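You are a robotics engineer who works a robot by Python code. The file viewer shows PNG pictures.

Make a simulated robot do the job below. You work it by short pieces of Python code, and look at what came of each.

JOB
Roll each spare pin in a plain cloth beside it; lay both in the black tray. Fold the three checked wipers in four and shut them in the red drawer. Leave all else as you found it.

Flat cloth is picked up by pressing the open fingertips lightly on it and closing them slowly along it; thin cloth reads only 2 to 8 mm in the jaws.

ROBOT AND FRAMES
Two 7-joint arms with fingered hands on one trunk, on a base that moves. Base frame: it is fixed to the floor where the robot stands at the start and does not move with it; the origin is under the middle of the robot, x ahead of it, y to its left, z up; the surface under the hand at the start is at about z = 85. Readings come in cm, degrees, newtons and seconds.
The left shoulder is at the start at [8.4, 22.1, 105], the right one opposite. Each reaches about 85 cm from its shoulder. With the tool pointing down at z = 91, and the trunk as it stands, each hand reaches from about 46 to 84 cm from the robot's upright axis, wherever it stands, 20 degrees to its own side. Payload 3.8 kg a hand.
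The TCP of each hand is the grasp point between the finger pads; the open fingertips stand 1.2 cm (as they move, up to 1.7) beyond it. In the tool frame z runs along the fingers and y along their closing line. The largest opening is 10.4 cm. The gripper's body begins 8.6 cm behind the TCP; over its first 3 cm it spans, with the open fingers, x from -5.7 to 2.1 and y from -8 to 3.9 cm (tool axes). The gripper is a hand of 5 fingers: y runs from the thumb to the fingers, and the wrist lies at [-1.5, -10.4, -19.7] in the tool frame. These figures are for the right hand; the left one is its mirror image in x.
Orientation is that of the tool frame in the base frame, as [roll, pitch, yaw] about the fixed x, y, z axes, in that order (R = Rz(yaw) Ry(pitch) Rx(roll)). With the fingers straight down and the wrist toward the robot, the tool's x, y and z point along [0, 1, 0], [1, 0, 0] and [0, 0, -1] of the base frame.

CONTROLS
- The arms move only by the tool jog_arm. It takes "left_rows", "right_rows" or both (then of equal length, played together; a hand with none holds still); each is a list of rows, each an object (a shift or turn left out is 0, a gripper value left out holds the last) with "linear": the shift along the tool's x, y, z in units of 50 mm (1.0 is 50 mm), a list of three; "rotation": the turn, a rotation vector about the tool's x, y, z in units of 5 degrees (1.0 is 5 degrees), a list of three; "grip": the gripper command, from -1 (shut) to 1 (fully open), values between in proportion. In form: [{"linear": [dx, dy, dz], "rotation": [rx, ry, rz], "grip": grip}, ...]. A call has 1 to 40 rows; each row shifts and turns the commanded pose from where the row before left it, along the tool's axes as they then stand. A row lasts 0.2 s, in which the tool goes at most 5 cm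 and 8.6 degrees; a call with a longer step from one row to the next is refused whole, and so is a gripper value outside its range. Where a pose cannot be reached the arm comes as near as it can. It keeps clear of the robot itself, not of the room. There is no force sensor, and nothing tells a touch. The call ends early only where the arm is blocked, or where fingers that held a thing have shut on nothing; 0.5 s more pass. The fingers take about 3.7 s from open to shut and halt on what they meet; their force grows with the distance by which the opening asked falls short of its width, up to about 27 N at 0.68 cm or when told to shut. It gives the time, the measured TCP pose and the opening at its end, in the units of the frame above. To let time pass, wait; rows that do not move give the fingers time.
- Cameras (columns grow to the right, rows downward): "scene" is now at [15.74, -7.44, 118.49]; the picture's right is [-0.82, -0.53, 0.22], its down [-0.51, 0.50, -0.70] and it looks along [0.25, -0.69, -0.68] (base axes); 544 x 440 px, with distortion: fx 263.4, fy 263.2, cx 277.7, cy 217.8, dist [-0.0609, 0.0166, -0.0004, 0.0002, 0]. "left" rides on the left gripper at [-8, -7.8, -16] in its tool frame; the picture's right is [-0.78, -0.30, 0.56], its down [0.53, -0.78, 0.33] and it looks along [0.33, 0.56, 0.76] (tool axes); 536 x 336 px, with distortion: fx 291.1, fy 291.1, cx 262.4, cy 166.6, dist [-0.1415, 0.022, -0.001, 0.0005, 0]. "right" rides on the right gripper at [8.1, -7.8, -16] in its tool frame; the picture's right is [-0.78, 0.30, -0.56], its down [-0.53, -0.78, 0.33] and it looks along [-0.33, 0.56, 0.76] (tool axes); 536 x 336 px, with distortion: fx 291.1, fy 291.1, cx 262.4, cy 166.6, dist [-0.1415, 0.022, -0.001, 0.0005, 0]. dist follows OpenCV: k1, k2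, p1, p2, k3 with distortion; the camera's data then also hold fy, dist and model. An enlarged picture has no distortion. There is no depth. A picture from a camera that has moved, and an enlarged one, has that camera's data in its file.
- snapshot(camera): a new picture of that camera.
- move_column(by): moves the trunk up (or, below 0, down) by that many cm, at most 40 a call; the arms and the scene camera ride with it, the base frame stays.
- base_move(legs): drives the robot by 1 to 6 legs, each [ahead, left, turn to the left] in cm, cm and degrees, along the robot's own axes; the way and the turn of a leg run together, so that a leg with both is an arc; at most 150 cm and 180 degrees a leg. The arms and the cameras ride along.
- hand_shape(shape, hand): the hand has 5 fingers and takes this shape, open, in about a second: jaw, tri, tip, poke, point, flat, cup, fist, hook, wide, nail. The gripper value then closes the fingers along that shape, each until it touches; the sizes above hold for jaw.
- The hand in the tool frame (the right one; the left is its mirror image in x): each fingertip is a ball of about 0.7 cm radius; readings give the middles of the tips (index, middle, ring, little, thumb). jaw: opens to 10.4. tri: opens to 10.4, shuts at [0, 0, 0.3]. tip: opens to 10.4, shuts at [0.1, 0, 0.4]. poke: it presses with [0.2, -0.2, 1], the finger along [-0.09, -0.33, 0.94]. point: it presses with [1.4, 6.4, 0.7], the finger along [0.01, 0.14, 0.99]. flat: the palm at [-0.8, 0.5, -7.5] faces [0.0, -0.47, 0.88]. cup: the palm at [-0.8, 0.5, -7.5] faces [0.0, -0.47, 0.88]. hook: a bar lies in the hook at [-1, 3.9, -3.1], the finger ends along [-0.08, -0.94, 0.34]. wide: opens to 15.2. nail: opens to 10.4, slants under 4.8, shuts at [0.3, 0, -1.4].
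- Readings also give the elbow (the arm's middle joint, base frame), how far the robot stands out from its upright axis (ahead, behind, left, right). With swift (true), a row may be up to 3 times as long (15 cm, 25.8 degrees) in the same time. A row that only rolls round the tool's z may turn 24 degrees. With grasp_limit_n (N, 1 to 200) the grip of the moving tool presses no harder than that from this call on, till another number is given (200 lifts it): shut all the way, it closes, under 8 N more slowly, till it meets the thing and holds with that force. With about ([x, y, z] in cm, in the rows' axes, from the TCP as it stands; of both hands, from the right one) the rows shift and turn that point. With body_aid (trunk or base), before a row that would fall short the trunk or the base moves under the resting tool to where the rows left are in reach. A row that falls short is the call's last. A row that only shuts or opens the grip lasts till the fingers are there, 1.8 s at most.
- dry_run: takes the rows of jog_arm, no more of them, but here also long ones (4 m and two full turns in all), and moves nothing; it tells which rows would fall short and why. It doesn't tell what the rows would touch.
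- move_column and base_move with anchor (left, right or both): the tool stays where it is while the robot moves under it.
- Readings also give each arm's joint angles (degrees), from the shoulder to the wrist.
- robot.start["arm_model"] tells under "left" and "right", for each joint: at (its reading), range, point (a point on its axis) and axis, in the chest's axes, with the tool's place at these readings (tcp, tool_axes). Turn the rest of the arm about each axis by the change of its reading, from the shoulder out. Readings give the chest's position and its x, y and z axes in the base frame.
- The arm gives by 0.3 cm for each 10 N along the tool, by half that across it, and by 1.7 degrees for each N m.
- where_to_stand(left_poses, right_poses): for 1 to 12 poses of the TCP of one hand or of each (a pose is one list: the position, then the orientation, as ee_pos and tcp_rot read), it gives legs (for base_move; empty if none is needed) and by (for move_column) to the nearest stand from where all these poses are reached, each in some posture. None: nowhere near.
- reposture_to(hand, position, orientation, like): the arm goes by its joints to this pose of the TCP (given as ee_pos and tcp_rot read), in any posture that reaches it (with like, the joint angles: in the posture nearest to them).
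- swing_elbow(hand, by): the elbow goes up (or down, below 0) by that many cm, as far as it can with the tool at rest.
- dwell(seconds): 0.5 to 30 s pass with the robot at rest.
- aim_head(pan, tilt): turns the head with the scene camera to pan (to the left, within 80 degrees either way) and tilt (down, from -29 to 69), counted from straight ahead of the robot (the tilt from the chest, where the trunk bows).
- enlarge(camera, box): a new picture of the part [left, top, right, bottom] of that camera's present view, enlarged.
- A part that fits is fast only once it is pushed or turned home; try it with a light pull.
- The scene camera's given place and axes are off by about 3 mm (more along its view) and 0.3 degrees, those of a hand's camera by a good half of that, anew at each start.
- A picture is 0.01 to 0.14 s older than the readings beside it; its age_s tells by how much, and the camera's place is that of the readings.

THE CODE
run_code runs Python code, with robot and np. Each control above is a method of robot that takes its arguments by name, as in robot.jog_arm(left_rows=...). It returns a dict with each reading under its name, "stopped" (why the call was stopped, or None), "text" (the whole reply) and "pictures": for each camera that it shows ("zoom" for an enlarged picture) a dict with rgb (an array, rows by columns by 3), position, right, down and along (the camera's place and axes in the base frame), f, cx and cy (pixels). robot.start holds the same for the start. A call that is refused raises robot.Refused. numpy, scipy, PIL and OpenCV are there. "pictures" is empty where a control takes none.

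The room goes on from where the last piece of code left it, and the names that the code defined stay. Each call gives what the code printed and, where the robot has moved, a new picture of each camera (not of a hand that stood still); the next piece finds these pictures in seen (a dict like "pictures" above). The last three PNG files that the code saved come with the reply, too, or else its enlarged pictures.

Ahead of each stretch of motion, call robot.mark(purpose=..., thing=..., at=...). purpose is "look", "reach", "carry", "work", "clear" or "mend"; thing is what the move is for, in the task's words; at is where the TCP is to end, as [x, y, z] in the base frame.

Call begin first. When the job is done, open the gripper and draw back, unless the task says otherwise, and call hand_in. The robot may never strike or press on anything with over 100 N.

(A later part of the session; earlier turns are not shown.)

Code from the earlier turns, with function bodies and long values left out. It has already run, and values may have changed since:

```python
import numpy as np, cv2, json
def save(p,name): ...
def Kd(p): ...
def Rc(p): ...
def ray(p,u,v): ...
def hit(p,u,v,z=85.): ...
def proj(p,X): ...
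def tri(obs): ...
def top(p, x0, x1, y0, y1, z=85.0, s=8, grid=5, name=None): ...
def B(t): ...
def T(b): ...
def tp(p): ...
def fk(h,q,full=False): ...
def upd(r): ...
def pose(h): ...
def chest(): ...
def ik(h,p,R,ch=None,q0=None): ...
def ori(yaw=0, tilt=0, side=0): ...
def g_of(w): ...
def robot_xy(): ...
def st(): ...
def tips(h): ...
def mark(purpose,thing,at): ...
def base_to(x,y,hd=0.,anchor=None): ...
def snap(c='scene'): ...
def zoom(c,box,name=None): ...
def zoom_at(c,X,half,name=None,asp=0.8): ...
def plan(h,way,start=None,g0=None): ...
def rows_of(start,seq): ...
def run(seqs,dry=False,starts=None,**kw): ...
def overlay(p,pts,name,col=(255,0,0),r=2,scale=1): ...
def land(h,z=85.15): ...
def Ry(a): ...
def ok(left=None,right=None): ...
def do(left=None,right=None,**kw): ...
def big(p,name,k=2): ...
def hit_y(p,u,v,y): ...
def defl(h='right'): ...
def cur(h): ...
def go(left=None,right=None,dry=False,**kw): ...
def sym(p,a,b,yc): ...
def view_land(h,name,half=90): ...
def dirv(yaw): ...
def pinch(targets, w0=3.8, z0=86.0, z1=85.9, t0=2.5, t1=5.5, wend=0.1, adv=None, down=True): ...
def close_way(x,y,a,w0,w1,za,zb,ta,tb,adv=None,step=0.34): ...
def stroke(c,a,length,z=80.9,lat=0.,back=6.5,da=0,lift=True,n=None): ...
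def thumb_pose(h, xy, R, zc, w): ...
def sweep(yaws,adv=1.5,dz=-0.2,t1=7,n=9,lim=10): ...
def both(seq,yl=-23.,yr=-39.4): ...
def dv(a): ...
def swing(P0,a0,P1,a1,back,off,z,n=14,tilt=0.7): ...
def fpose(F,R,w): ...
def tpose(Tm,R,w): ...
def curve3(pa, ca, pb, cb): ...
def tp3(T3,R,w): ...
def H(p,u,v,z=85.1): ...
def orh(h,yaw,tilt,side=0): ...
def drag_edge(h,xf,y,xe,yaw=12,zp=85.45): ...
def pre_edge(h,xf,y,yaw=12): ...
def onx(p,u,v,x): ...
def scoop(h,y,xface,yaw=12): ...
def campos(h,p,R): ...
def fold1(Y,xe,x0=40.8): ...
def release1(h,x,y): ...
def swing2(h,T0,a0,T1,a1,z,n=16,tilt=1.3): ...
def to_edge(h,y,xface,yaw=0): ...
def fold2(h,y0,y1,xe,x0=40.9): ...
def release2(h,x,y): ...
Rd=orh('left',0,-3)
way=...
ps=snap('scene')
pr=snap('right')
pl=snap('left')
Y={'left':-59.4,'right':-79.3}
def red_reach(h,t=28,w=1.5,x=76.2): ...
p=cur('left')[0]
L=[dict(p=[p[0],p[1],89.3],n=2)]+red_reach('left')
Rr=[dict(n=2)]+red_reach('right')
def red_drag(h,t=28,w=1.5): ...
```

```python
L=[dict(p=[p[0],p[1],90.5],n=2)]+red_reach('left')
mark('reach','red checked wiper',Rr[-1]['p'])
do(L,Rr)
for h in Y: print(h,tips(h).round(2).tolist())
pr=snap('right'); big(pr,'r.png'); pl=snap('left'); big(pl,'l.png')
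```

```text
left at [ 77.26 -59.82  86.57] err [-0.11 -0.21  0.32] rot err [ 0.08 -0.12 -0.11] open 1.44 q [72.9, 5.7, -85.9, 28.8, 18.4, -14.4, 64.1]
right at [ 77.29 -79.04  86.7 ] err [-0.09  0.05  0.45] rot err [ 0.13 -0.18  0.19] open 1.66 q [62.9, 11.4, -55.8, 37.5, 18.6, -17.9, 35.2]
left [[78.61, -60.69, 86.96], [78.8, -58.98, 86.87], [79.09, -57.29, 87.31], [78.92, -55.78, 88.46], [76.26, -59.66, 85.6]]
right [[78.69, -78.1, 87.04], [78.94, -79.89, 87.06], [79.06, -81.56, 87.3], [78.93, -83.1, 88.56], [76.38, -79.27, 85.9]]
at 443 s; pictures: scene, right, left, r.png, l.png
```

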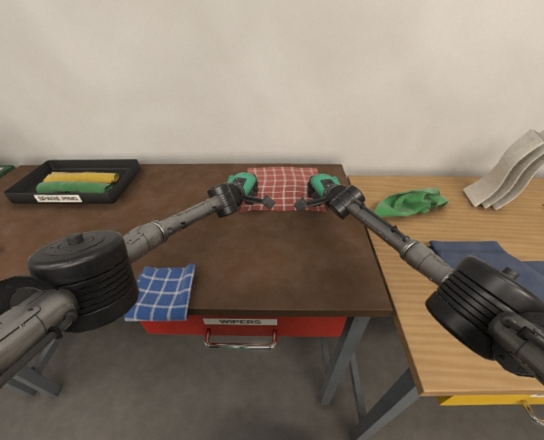

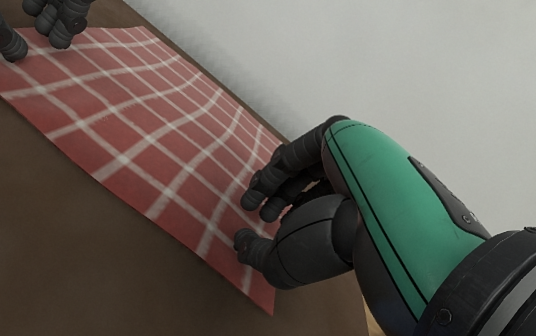

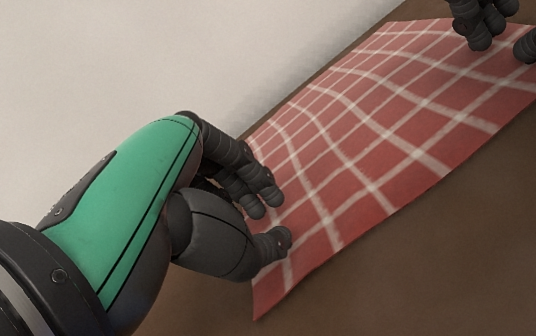

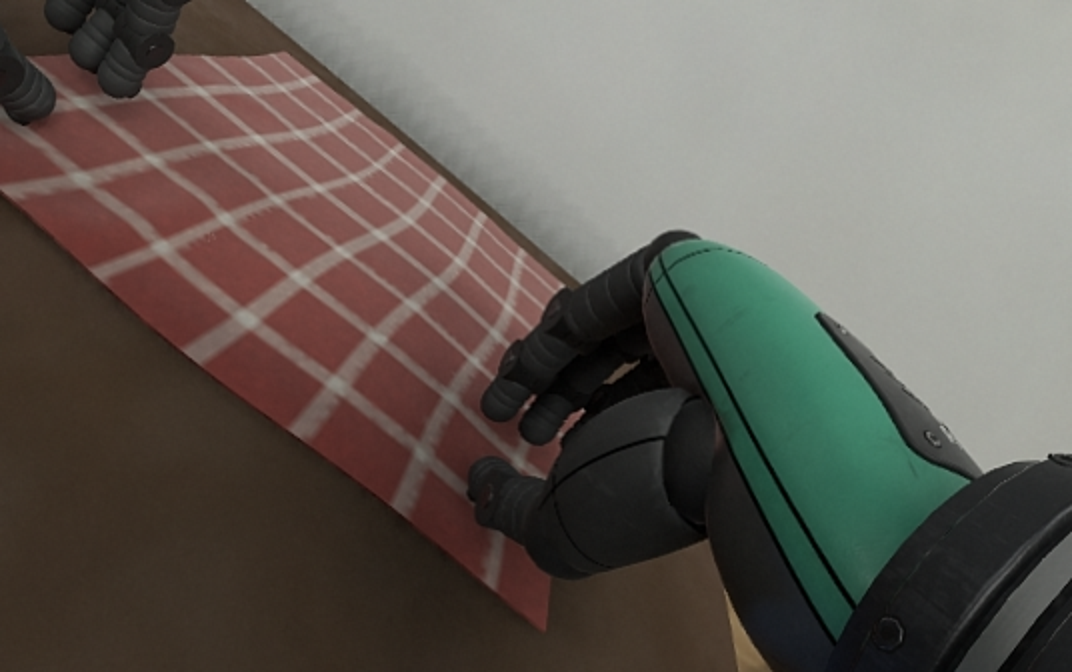

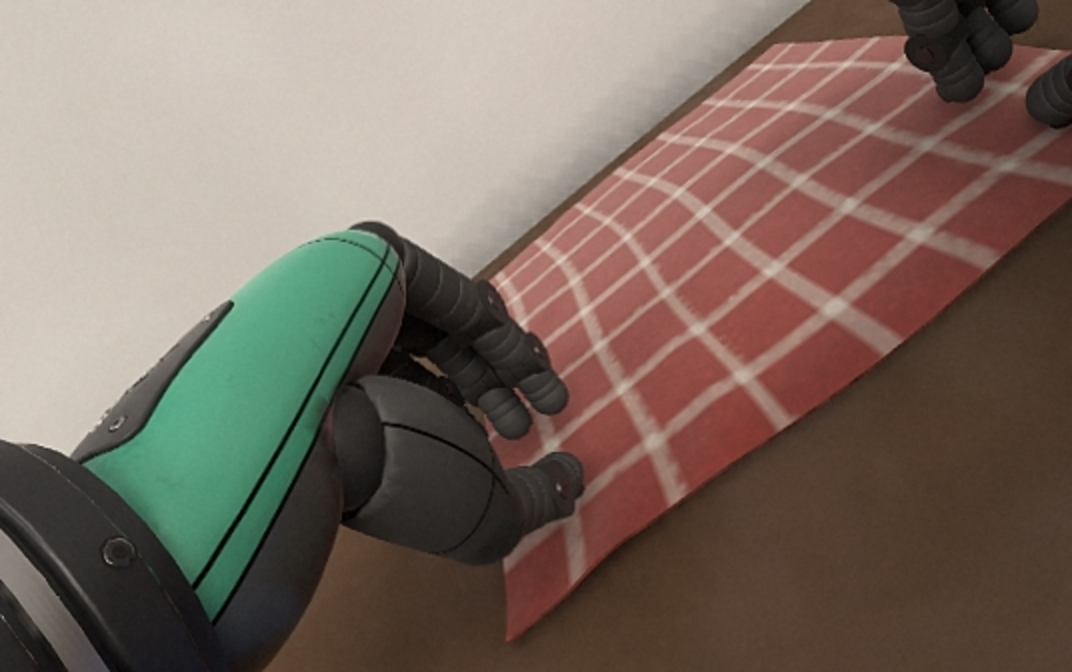

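```python
print('hem',H(pr,490,592),H(pr,546,630),H(pl,572,588),H(pl,508,641))
D={h:red_drag(h) for h in Y}
mark('carry','red checked wiper',D['right'][-1]['p'])
do(D['left'],D['right'])
for h in Y: print(h,tips(h).round(2).tolist())
pr=snap('right'); big(pr,'r.png'); pl=snap('left'); big(pl,'l.png')
ps=snap('scene'); top(ps,34,76,-88,-48,s=20,name='t.png');
```

```text
hem [ 72.8 -80.3  85.1] [ 72.8 -82.4  85.1] [ 72.5 -58.9  85.1] [ 72.1 -56.5  85.1]
left at [ 42.23 -59.84  86.79] err [ 0.07 -0.19  0.54] rot err [-0.16 -0.27 -0.31] open 1.58 q [46.3, 54.1, -85.8, 129.7, -21.0, -63.7, 87.4]
right at [ 42.22 -78.99  86.87] err [0.05 0.06 0.62] rot err [ 0.34 -0.64  0.19] open 1.51 q [5.2, 51.8, -43.4, 132.2, -21.6, -51.1, 67.0]
left [[43.54, -60.76, 87.19], [43.8, -59.06, 87.09], [44.15, -57.38, 87.52], [44.04, -55.86, 88.67], [41.15, -59.62, 85.88]]
right [[43.58, -78.0, 87.23], [43.89, -79.78, 87.24], [44.07, -81.45, 87.48], [43.98, -83.0, 88.73], [41.01, -79.17, 85.85]]
at 447 s; pictures: scene, right, left, r.png, l.png, t.png
```

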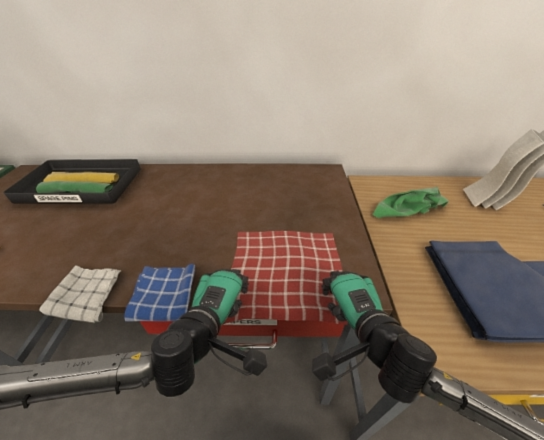

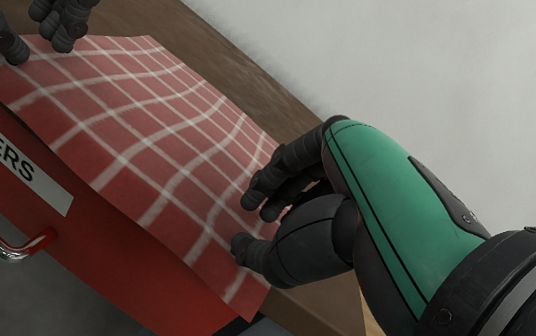

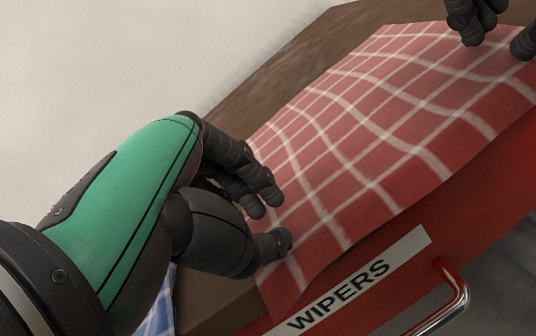

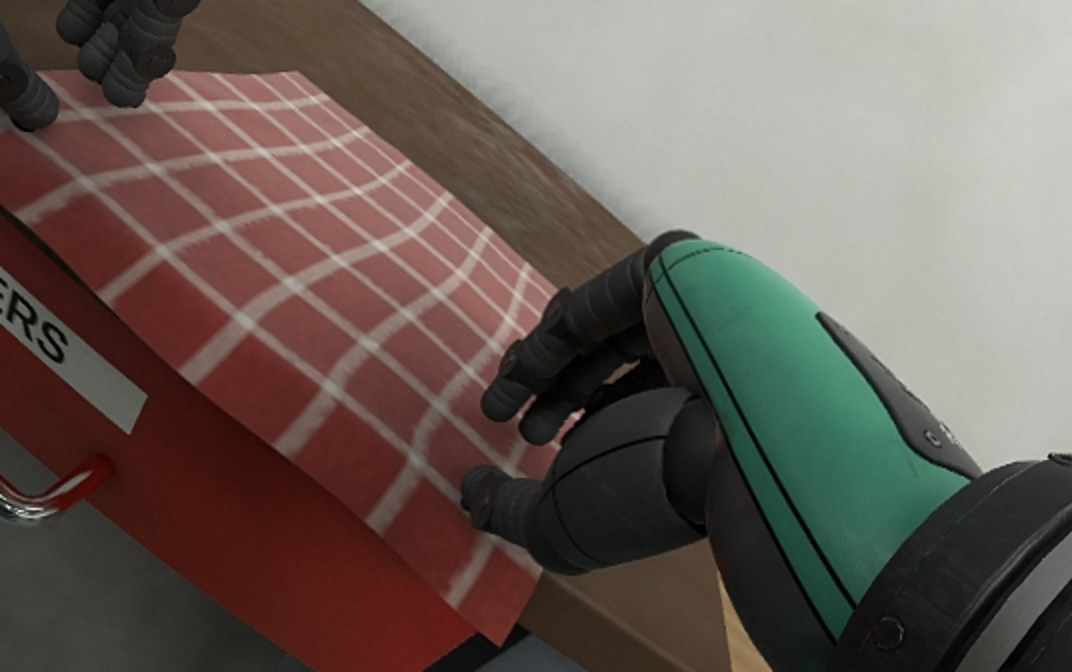

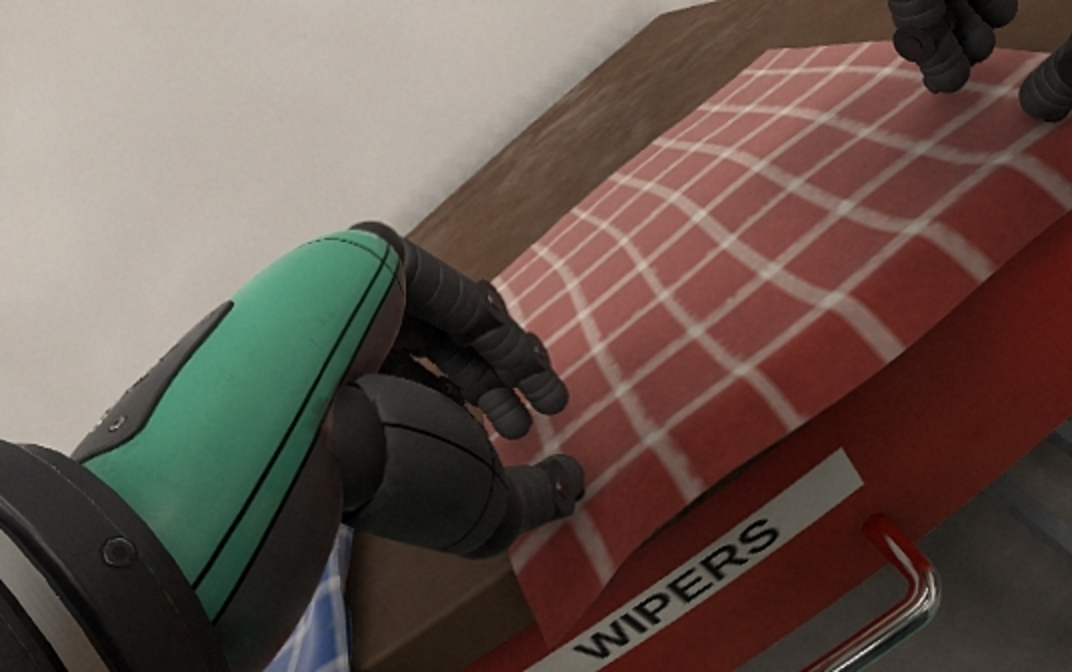

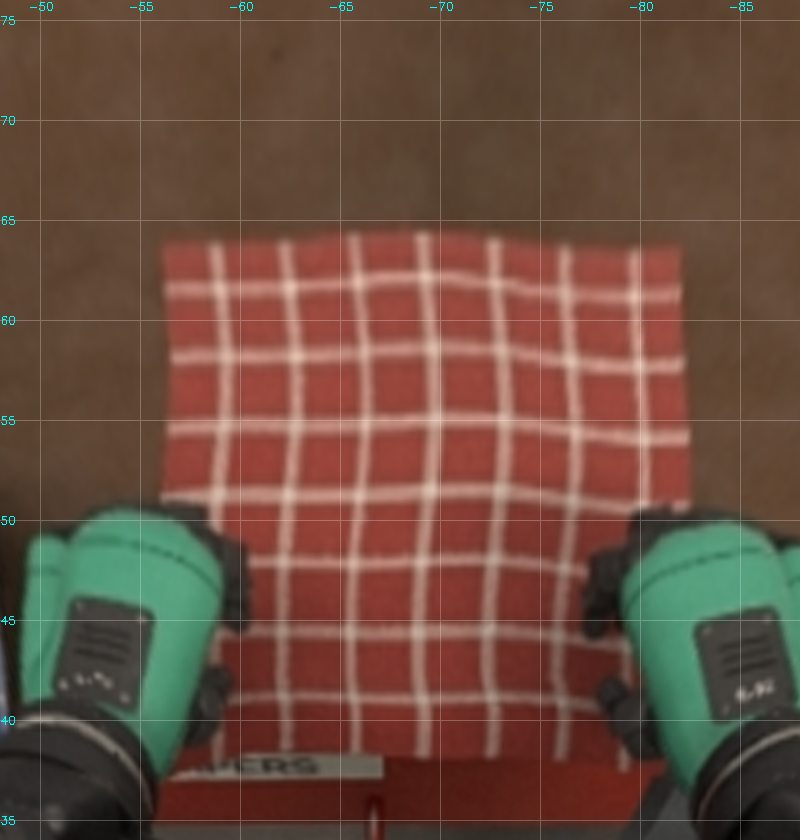

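```python
Y={'left':-59.5,'right':-79.3}
def round_edge(h,y,xface,yaw=12):
    R1=orh(h,yaw,32); R4=orh(h,yaw,50); xt=xface-0.8
    return [dict(p=tpose([40.7,y,87.0],R1,2),R=R1,w=2,n=2),dict(p=tpose([35.8,y,86.2],orh(h,yaw,40),4),R=orh(h,yaw,40),w=4,n=4),
            dict(p=tpose([35.6,y,81.4],R4,6.2),R=R4,w=6.2,n=4),dict(p=tpose([xt,y,81.2],R4,6.2),n=3),dict(n=1),
            dict(p=tpose([xt,y,84.9],R4,3.4),w=3.4,n=5),dict(p=tpose([xt+0.9,y,86.2],R4,2.2),w=2.2,n=3)]
W={h:round_edge(h,Y[h],40.15) for h in Y}
mark('reach','red checked wiper',W['right'][-1]['p'])
do(W['left'],W['right'])
for h in Y: print(h,tips(h).round(2).tolist())
zoom_at('right',pose('right')[0],100,'rz.png'); zoom_at('left',pose('left')[0],100,'lz.png')
ps=snap('scene'); top(ps,34,76,-88,-48,s=20,name='t.png');
```

```text
left at [ 41.22 -59.79  87.95] err [ 0.02 -0.09  0.15] rot err [-0.1   0.02 -0.21] open 2.34 q [38.1, 53.8, -91.1, 125.3, -59.5, -67.7, 105.9]
right at [ 41.17 -79.13  87.81] err [-0.03 -0.03  0.01] rot err [ 0.12 -0.08  0.09] open 2.48 q [-10.0, 48.2, -40.0, 127.1, -71.5, -41.7, 98.7]
left [[42.4, -60.62, 89.01], [42.77, -59.06, 88.95], [42.84, -57.24, 89.07], [42.27, -55.65, 90.04], [40.31, -59.55, 86.42]]
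right [[42.41, -78.28, 88.89], [42.73, -79.94, 88.87], [43.03, -81.67, 89.28], [42.55, -83.16, 90.15], [40.14, -79.35, 86.24]]
at 453 s; pictures: scene, right, left, rz.png, lz.png, t.png
```

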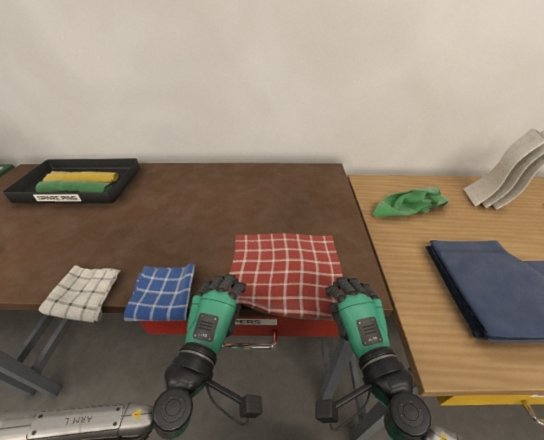

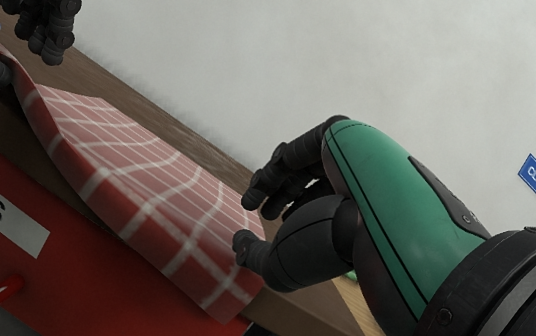

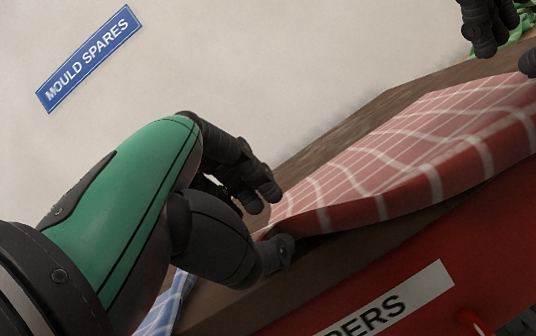

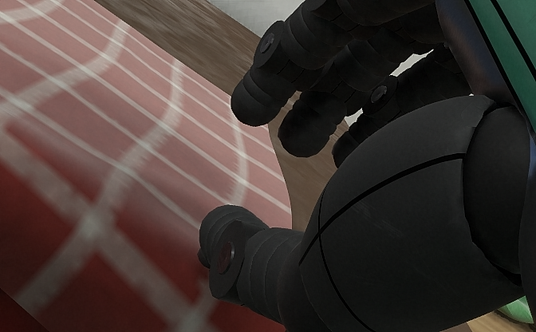

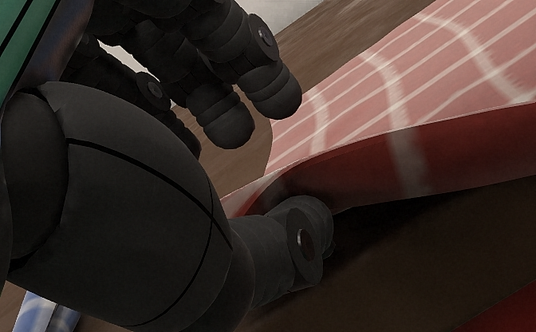

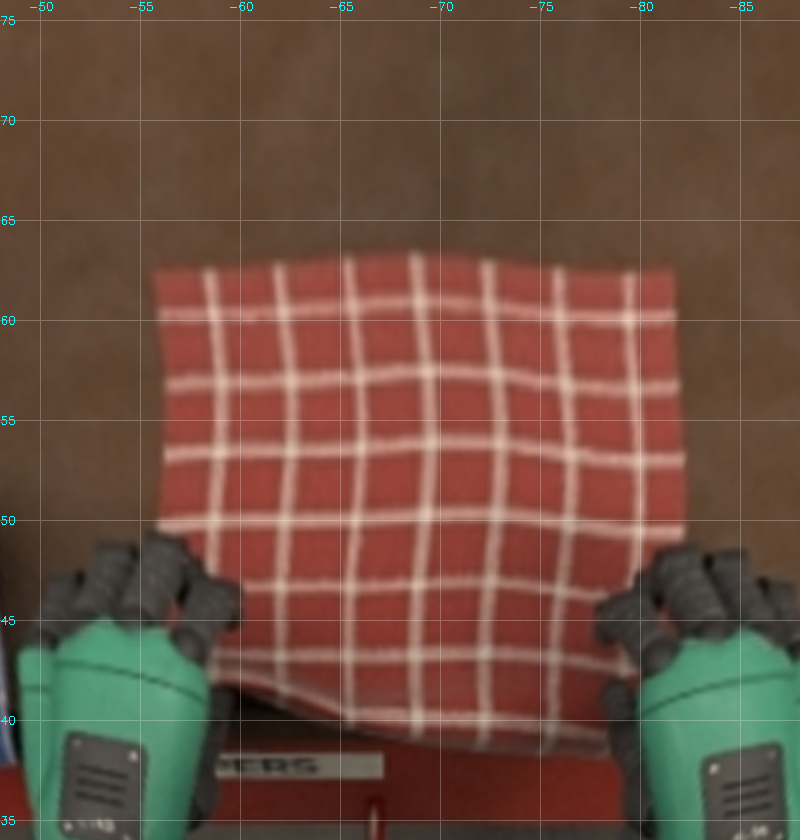

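```python
mark('mend','red checked wiper',[40,-80,82.5])
W={}
for h in Y:
    R4=orh(h,12,50); R5=orh(h,12,44); zt=86.3 if h=='left' else 86.9
    W[h]=[dict(p=tpose([39.6,Y[h],zt],R4,2.4),w=2.4,n=1),dict(p=tpose([35.5,Y[h],86.2],R4,4),w=4,n=3),dict(p=fpose([42.5,Y[h],88.5],R5,8.6),R=R5,w=8.6,n=6),dict(p=fpose([43.2,Y[h],86.6],R5,9),w=9,n=3)]
do(W['left'],W['right'])
for h in Y: print(h,tips(h).round(2).tolist())
pr=snap('right'); big(pr,'r.png'); pl=snap('left'); big(pl,'l.png')
ps=snap('scene'); top(ps,34,76,-88,-48,s=20,name='t.png');
```

```text
left at [ 39.24 -58.76  83.37] err [-0.07 -0.09  0.13] rot err [ 0.08 -0.12 -0.21] open 8.93 q [35.4, 54.2, -92.7, 122.6, -58.3, -66.4, 107.4]
right at [ 39.22 -80.2   83.28] err [-0.08 -0.08  0.04] rot err [ 0.22 -0.06  0.09] open 8.89 q [-12.3, 49.3, -40.9, 124.2, -70.0, -41.1, 99.9]
left [[43.06, -60.19, 86.67], [43.39, -58.52, 86.68], [43.49, -56.78, 86.94], [42.67, -55.07, 88.15], [35.75, -57.95, 79.47]]
right [[43.09, -78.87, 86.61], [43.46, -80.45, 86.66], [43.57, -82.2, 86.85], [42.71, -83.93, 88.03], [35.75, -80.96, 79.45]]
at 456 s; pictures: scene, right, left, r.png, l.png, t.png
```

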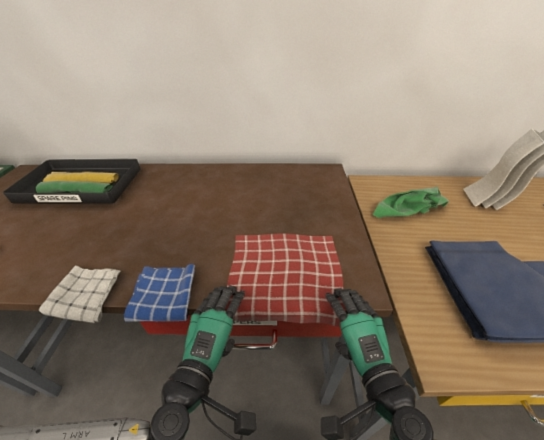

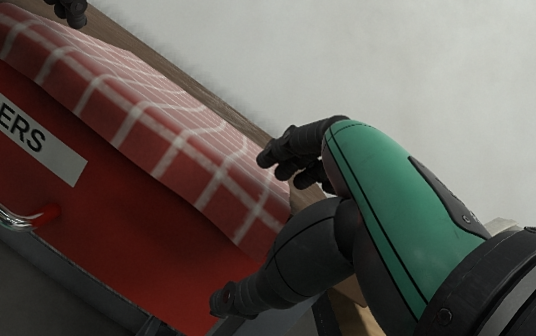

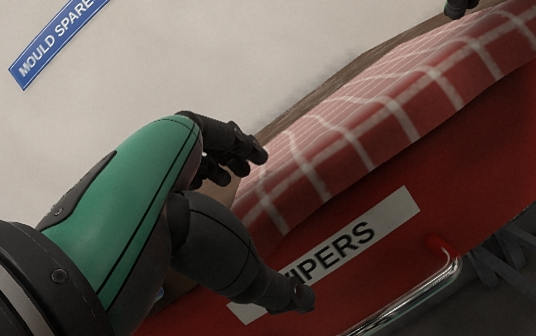

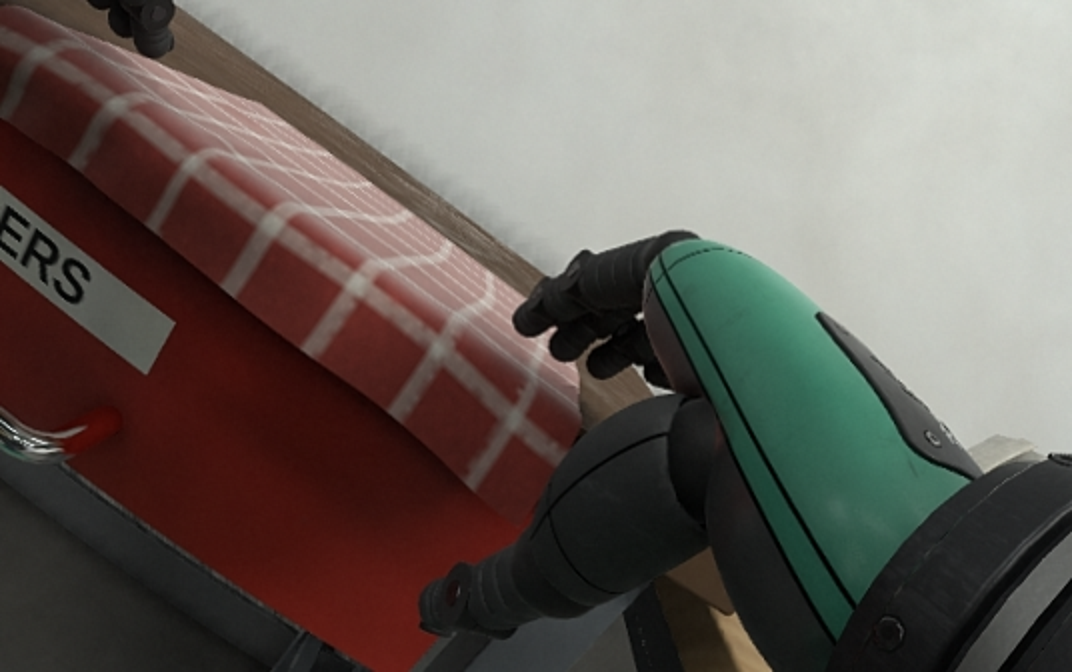

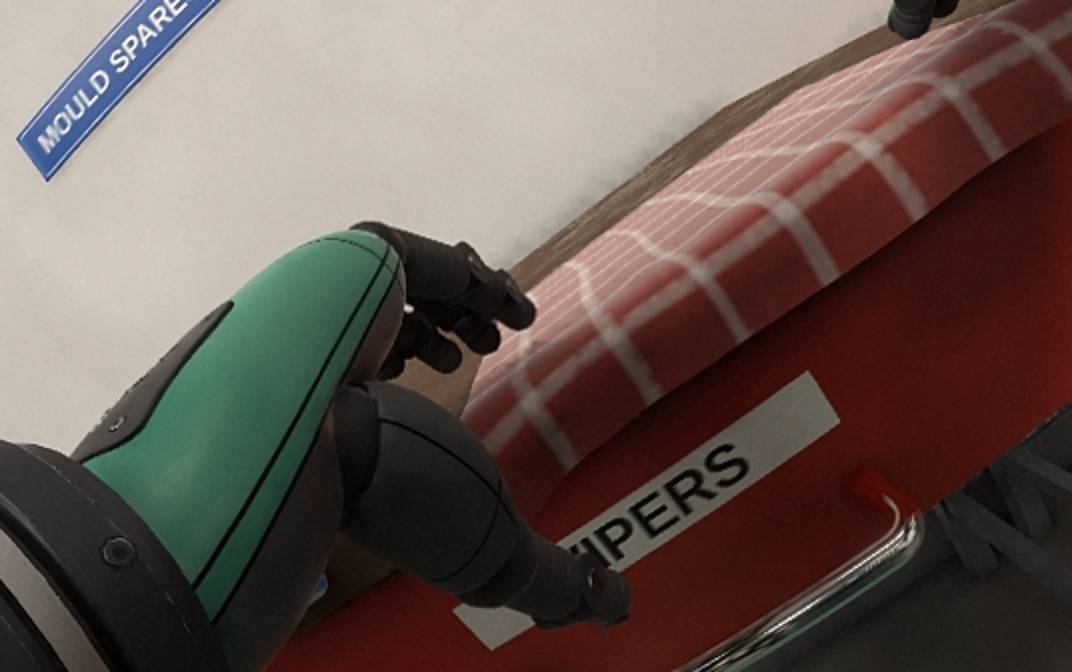

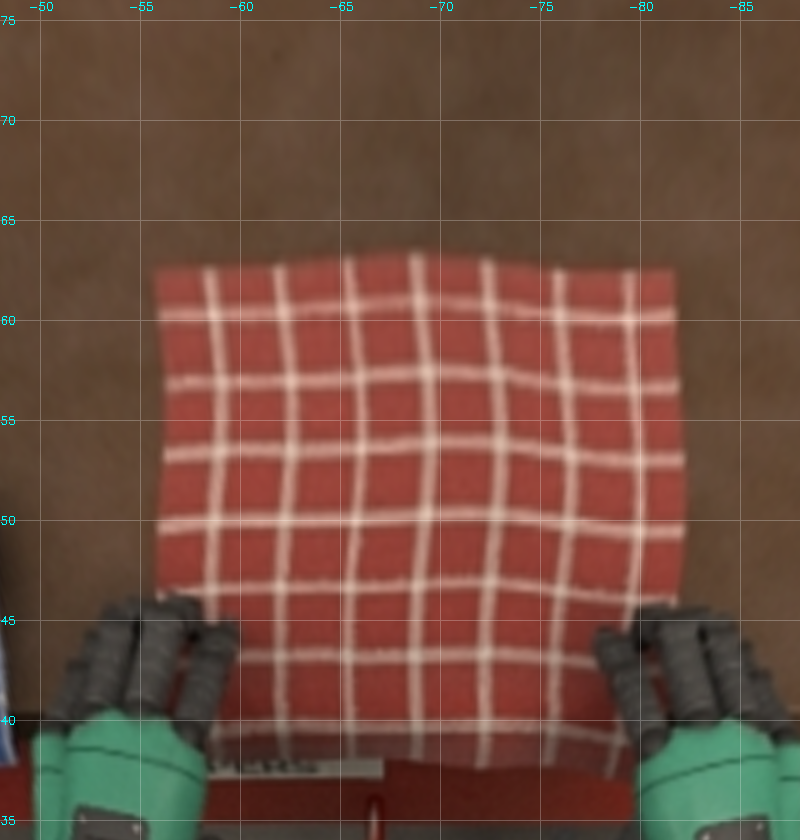

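```python
W={}
for h,dx in(('left',1.6),('right',1.9)):
    R5=orh(h,12,44); R4=orh(h,12,50)
    W[h]=[dict(p=fpose([43.2,Y[h],85.2],R5,9),n=2),dict(n=1),dict(p=fpose([43.2+dx,Y[h],85.2],R5,9),n=4),dict(p=fpose([43.2+dx,Y[h],87.0],R5,9),n=2),dict(p=tpose([37.4,Y[h],81.4],R4,6.0),R=R4,w=6.0,n=5)]
do(W['left'],W['right'])
for h in Y: print(h,tips(h).round(2).tolist())
pr=snap('right'); big(pr,'r.png'); pl=snap('left'); big(pl,'l.png')
ps=snap('scene'); top(ps,34,76,-88,-48,s=20,name='t.png');
```

```text
left at [ 39.53 -60.05  84.59] err [-0.02 -0.09  0.14] rot err [ 0.1  -0.02 -0.11] open 6.37 q [34.8, 51.3, -93.3, 120.6, -65.0, -69.3, 109.5]
right at [ 39.47 -78.9   84.49] err [-0.08 -0.06  0.04] rot err [ 0.02 -0.1  -0.01] open 6.48 q [-12.4, 46.1, -41.9, 122.3, -81.1, -42.1, 105.9]
left [[42.12, -61.22, 87.28], [42.35, -59.54, 87.12], [42.48, -57.92, 87.56], [41.98, -56.24, 88.45], [37.35, -59.64, 81.42]]
right [[42.09, -77.78, 87.24], [42.45, -79.41, 87.21], [42.53, -81.11, 87.42], [41.82, -82.59, 88.07], [37.19, -79.36, 81.33]]
at 459 s; pictures: scene, right, left, r.png, l.png, t.png
```

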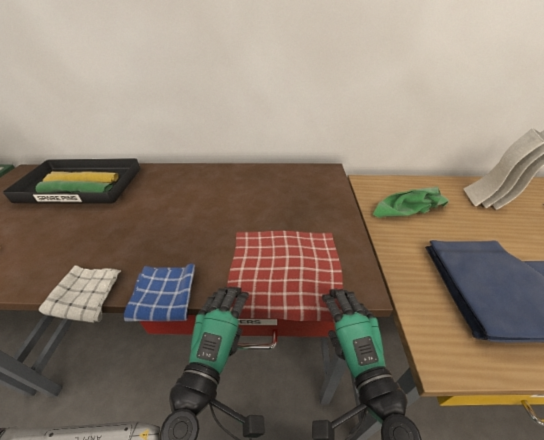

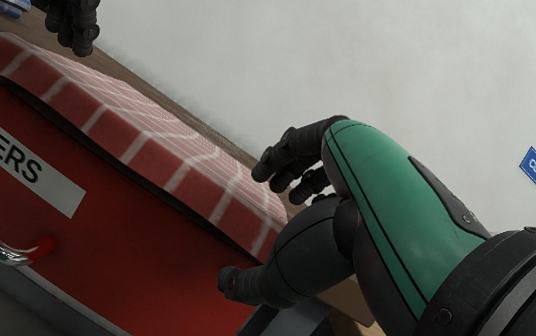

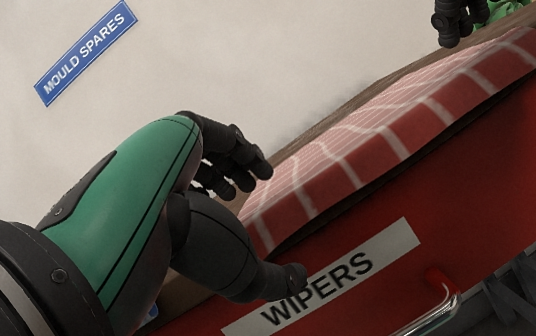

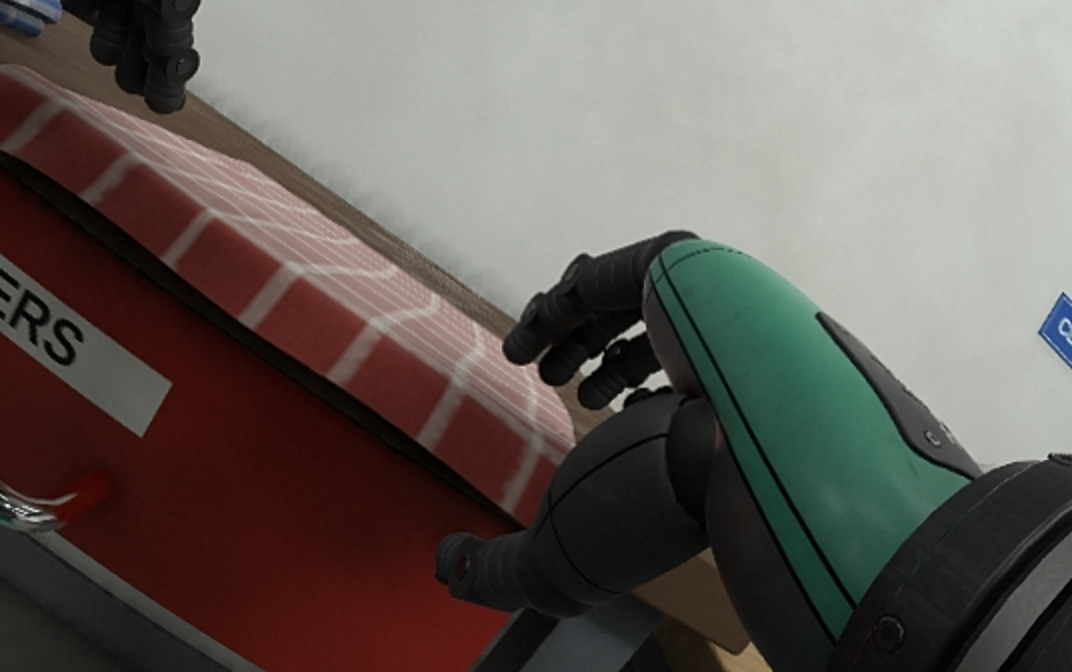

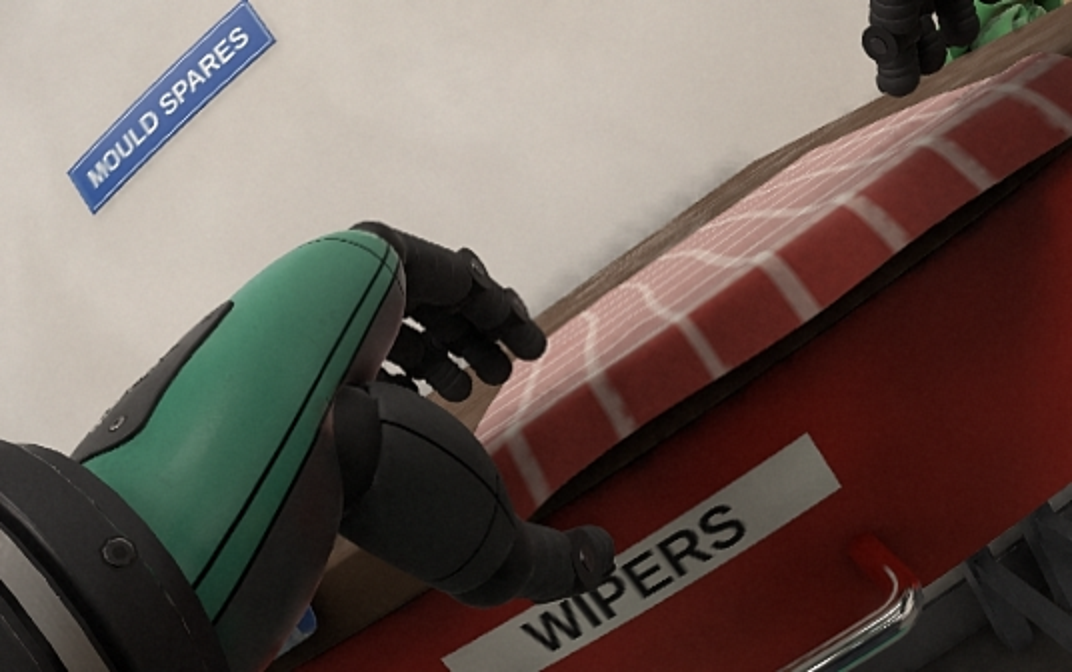

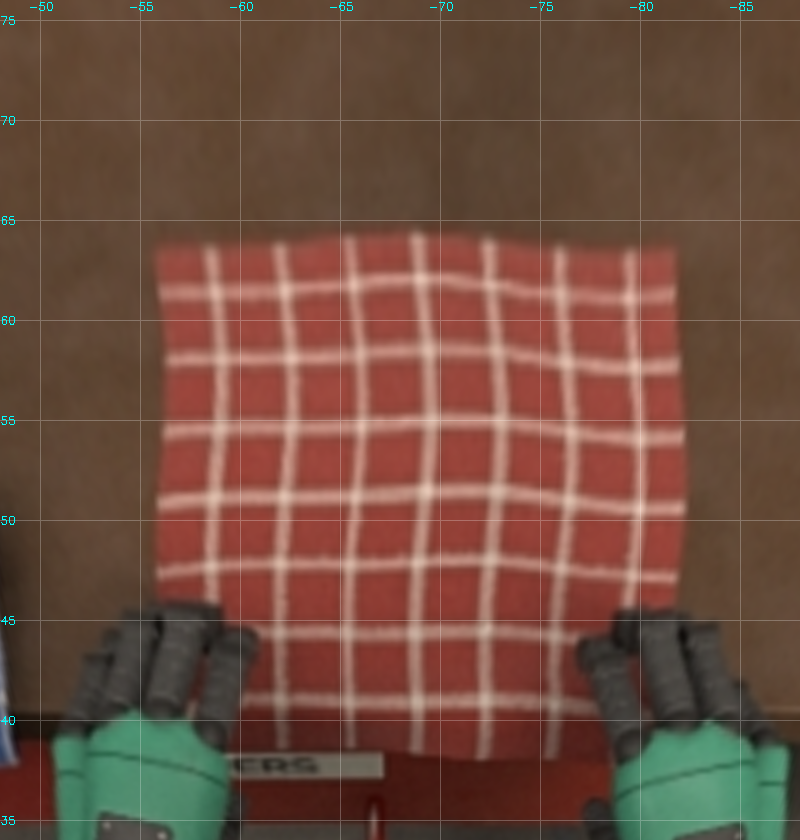

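```python
prs=[(425,447),(335,385),(248,328),(168,266),(88,203)]; pls=[(988,187),(900,248),(810,318),(720,377),(628,432)]
for a,b in zip(prs,pls): print(tri([(pr,a[0]/2,a[1]/2),(pl,b[0]/2,b[1]/2)])[0].round(2))
print('label',tri([(pr,172/2,384/2),(pl,808/2,433/2)])[0].round(2))
print('first R',tri([(pr,508/2,510/2),(pl,1068/2,127/2)])[0].round(2),'first L',tri([(pr,5/2,150/2),(pl,543/2,503/2)])[0].round(2))
for z in (82.5,83): print(z,hit(ps,*proj(ps,np.array([38.2,-72.4,85])),z).round(2),hit(ps,*proj(ps,np.array([38.6,-62.2,85])),z).round(2))
```

```text
[ 38.74 -76.5   83.  ]
[ 39.04 -73.07  82.98]
[ 39.76 -69.63  82.63]
[ 40.09 -66.15  82.64]
[ 40.12 -62.57  82.79]
label [ 41.61 -67.85  78.49]
first R [ 38.29 -79.75  83.01] first L [ 40.29 -58.64  82.36]
82.5 [ 39.52 -72.64  82.5 ] [ 39.94 -61.93  82.5 ]
83 [ 39.26 -72.59  83.  ] [ 39.67 -61.98  83.  ]
at 459 s; pictures: none, as the robot has not moved
```

```python
W={}
for h,xe in(('left',42.0),('right',42.2)):
    R5=orh(h,12,46); R3=orh(h,12,48)
    W[h]=[dict(p=fpose([41.7,Y[h],86.4],R5,7.5),R=R5,w=7.5,n=3),dict(p=fpose([41.6,Y[h],85.15],R5,7.5),n=2),dict(p=fpose([45.0,Y[h],85.15],R5,9),w=9,n=6),dict(n=1),dict(p=fpose([xe,Y[h],85.2],R3,6.2),R=R3,w=6.2,n=7)]
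do(W['left'],W['right'])
for h in Y: print(h,tips(h).round(2).tolist())
pr=snap('right'); big(pr,'r.png'); pl=snap('left'); big(pl,'l.png')
ps=snap('scene'); top(ps,34,76,-88,-48,s=20,name='t.png');
```

```text
left at [ 39.21 -59.01  82.84] err [-0.05 -0.1   0.23] rot err [ 0.06 -0.22 -0.01] open 6.26 q [34.2, 52.3, -93.7, 119.1, -64.8, -68.2, 111.4]
right at [ 39.43 -79.98  82.77] err [-0.03 -0.1   0.16] rot err [ 0.16 -0.27  0.09] open 6.48 q [-12.3, 47.4, -41.8, 120.4, -80.7, -41.6, 108.1]
left [[42.07, -60.29, 85.65], [42.4, -58.58, 85.67], [42.25, -56.9, 85.73], [41.68, -55.26, 86.52], [37.08, -58.6, 79.94]]
right [[42.23, -78.8, 85.5], [42.68, -80.3, 85.66], [42.51, -82.08, 85.54], [41.92, -83.78, 86.47], [37.21, -80.43, 79.75]]
at 464 s; pictures: scene, right, left, r.png, l.png, t.png
```

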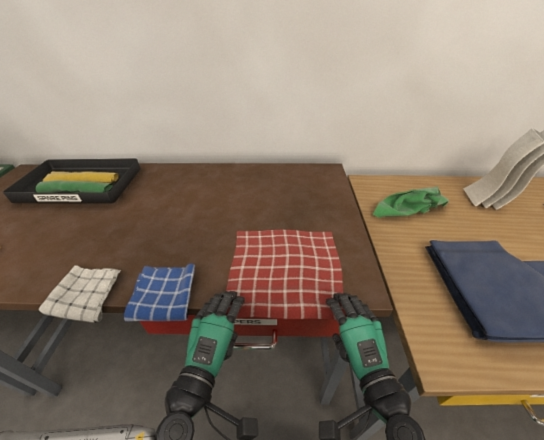

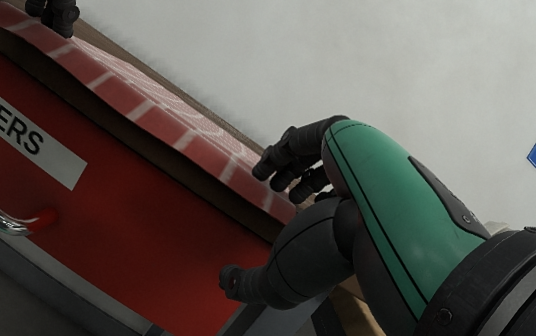

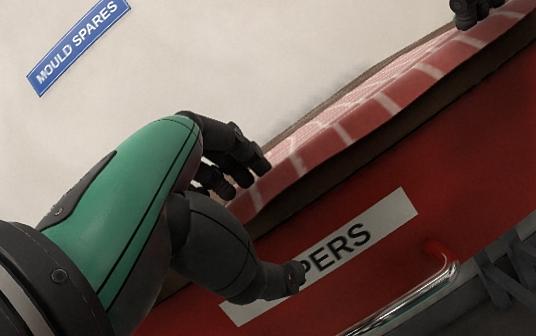

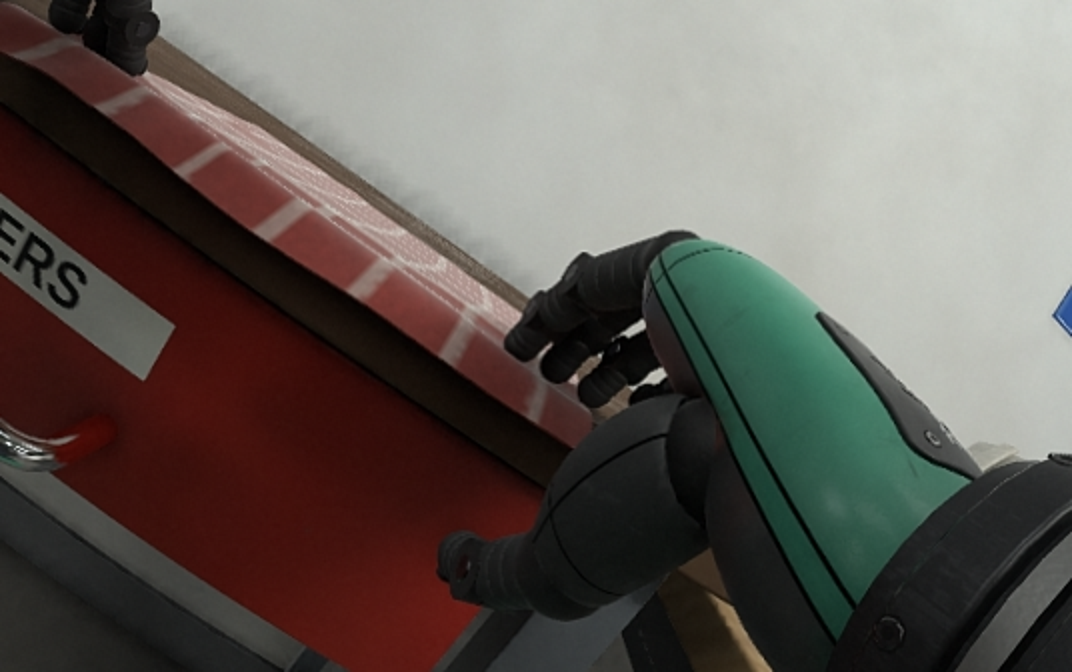

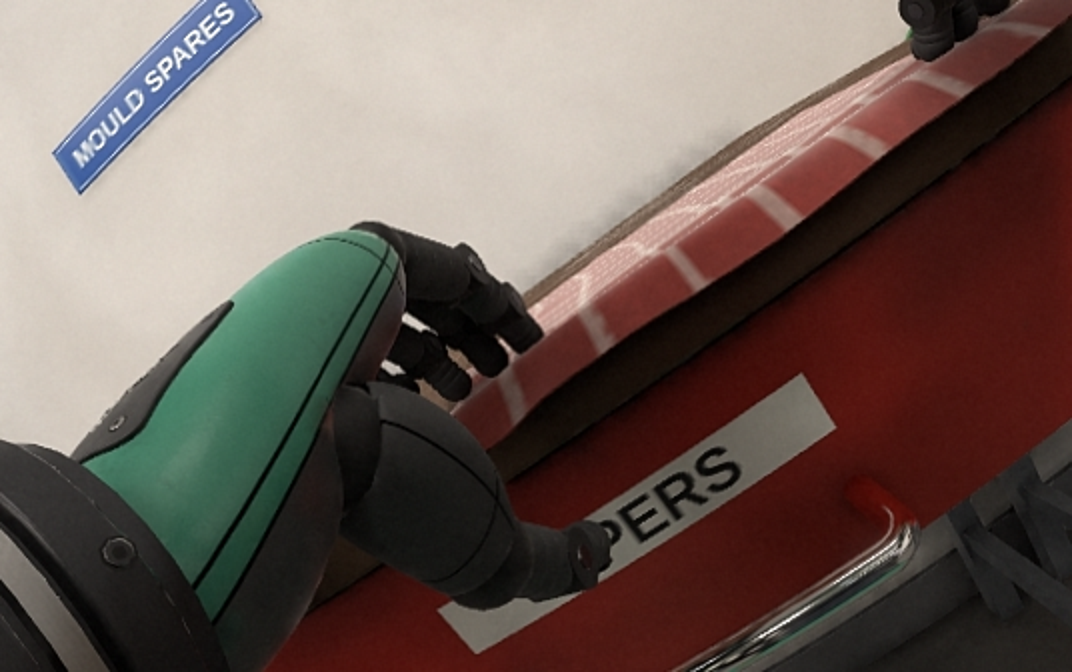

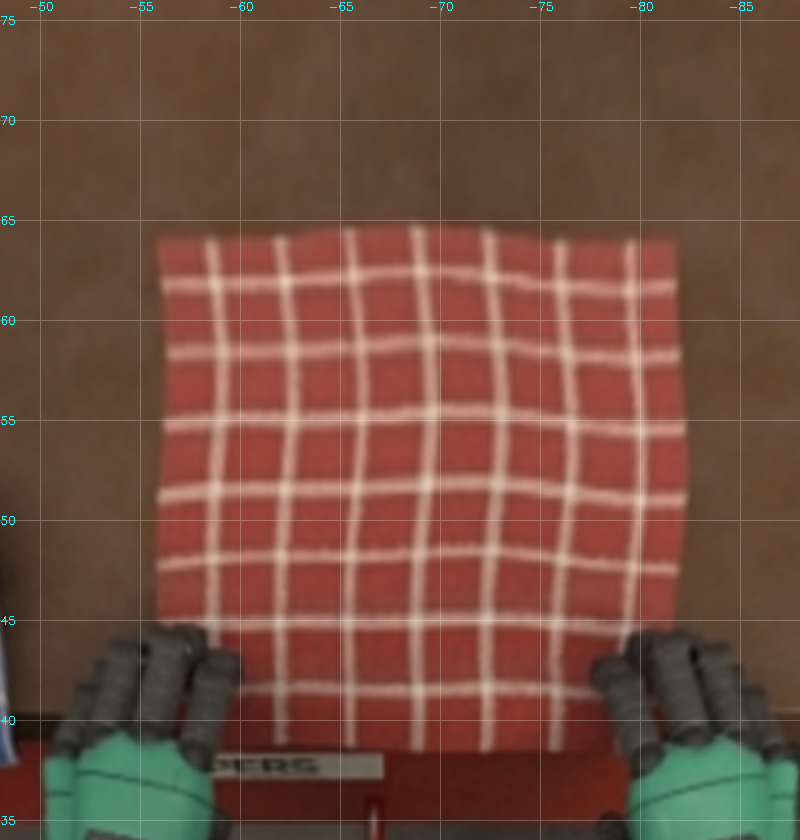

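```python
prs=[(533,420),(447,362),(355,298),(262,237),(180,175),(100,112),(20,60)]; pls=[(1040,37),(965,95),(878,158),(795,227),(700,290),(606,350),(519,420)]
for a,b in zip(prs,pls): print(tri([(pr,a[0]/2,a[1]/2),(pl,b[0]/2,b[1]/2)])[0].round(2))
print('label',tri([(pr,175/2,327/2),(pl,803/2,374/2)])[0].round(2))
```

```text
[ 38.46 -79.81  84.06]
[ 38.77 -76.61  83.95]
[ 39.12 -73.14  83.89]
[ 39.18 -69.68  83.7 ]
[ 39.66 -66.15  83.7 ]
[ 39.79 -62.53  83.81]
[ 39.98 -58.71  83.53]
label [ 41.66 -67.89  78.47]
at 464 s; pictures: none, as the robot has not moved
```

```python
W={}
for h,xe in(('left',41.6),('right',41.9)):
    R3=orh(h,12,48); R6=orh(h,12,63); y=Y[h]
    W[h]=[dict(p=fpose([xe,y,85.2],R3,6.2),n=2),dict(p=fpose([xe,y,86.8],R3,6.0),w=6.0,n=2),dict(p=tpose([39.0,y,81.5],R6,4.4),R=R6,w=4.4,n=4),dict(p=tpose([39.6,y,82.0],R6,3.8),w=3.8,n=2),
          dict(p=tpose([39.6,y,83.2],R6,2.8),w=2.8,n=3),dict(p=tpose([39.25,y,84.6],R6,2.6),w=2.6,n=3)]
do(W['left'],W['right'])
for h in Y: print(h,tips(h).round(2).tolist())
zoom_at('right',pose('right')[0],100,'rz.png'); zoom_at('left',pose('left')[0],100,'lz.png');
```

```text
left at [ 39.89 -59.72  86.67] err [-0.03 -0.08  0.12] rot err [-0.08  0.12  0.09] open 2.38 q [33.7, 49.5, -94.7, 115.0, -80.1, -75.1, 117.7]
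right at [ 39.88 -79.3   86.61] err [-0.04 -0.14  0.06] rot err [-0.22  0.06 -0.01] open 2.38 q [-10.3, 46.0, -45.1, 116.7, -101.8, -49.5, 123.4]
left [[41.02, -60.45, 88.26], [41.34, -58.96, 88.24], [41.38, -57.23, 88.49], [40.67, -55.59, 89.15], [39.18, -59.53, 84.66]]
right [[41.01, -78.46, 88.26], [41.38, -80.03, 88.27], [41.33, -81.72, 88.41], [40.7, -83.52, 89.12], [39.23, -79.43, 84.68]]
at 468 s; pictures: scene, right, left, rz.png, lz.png
```

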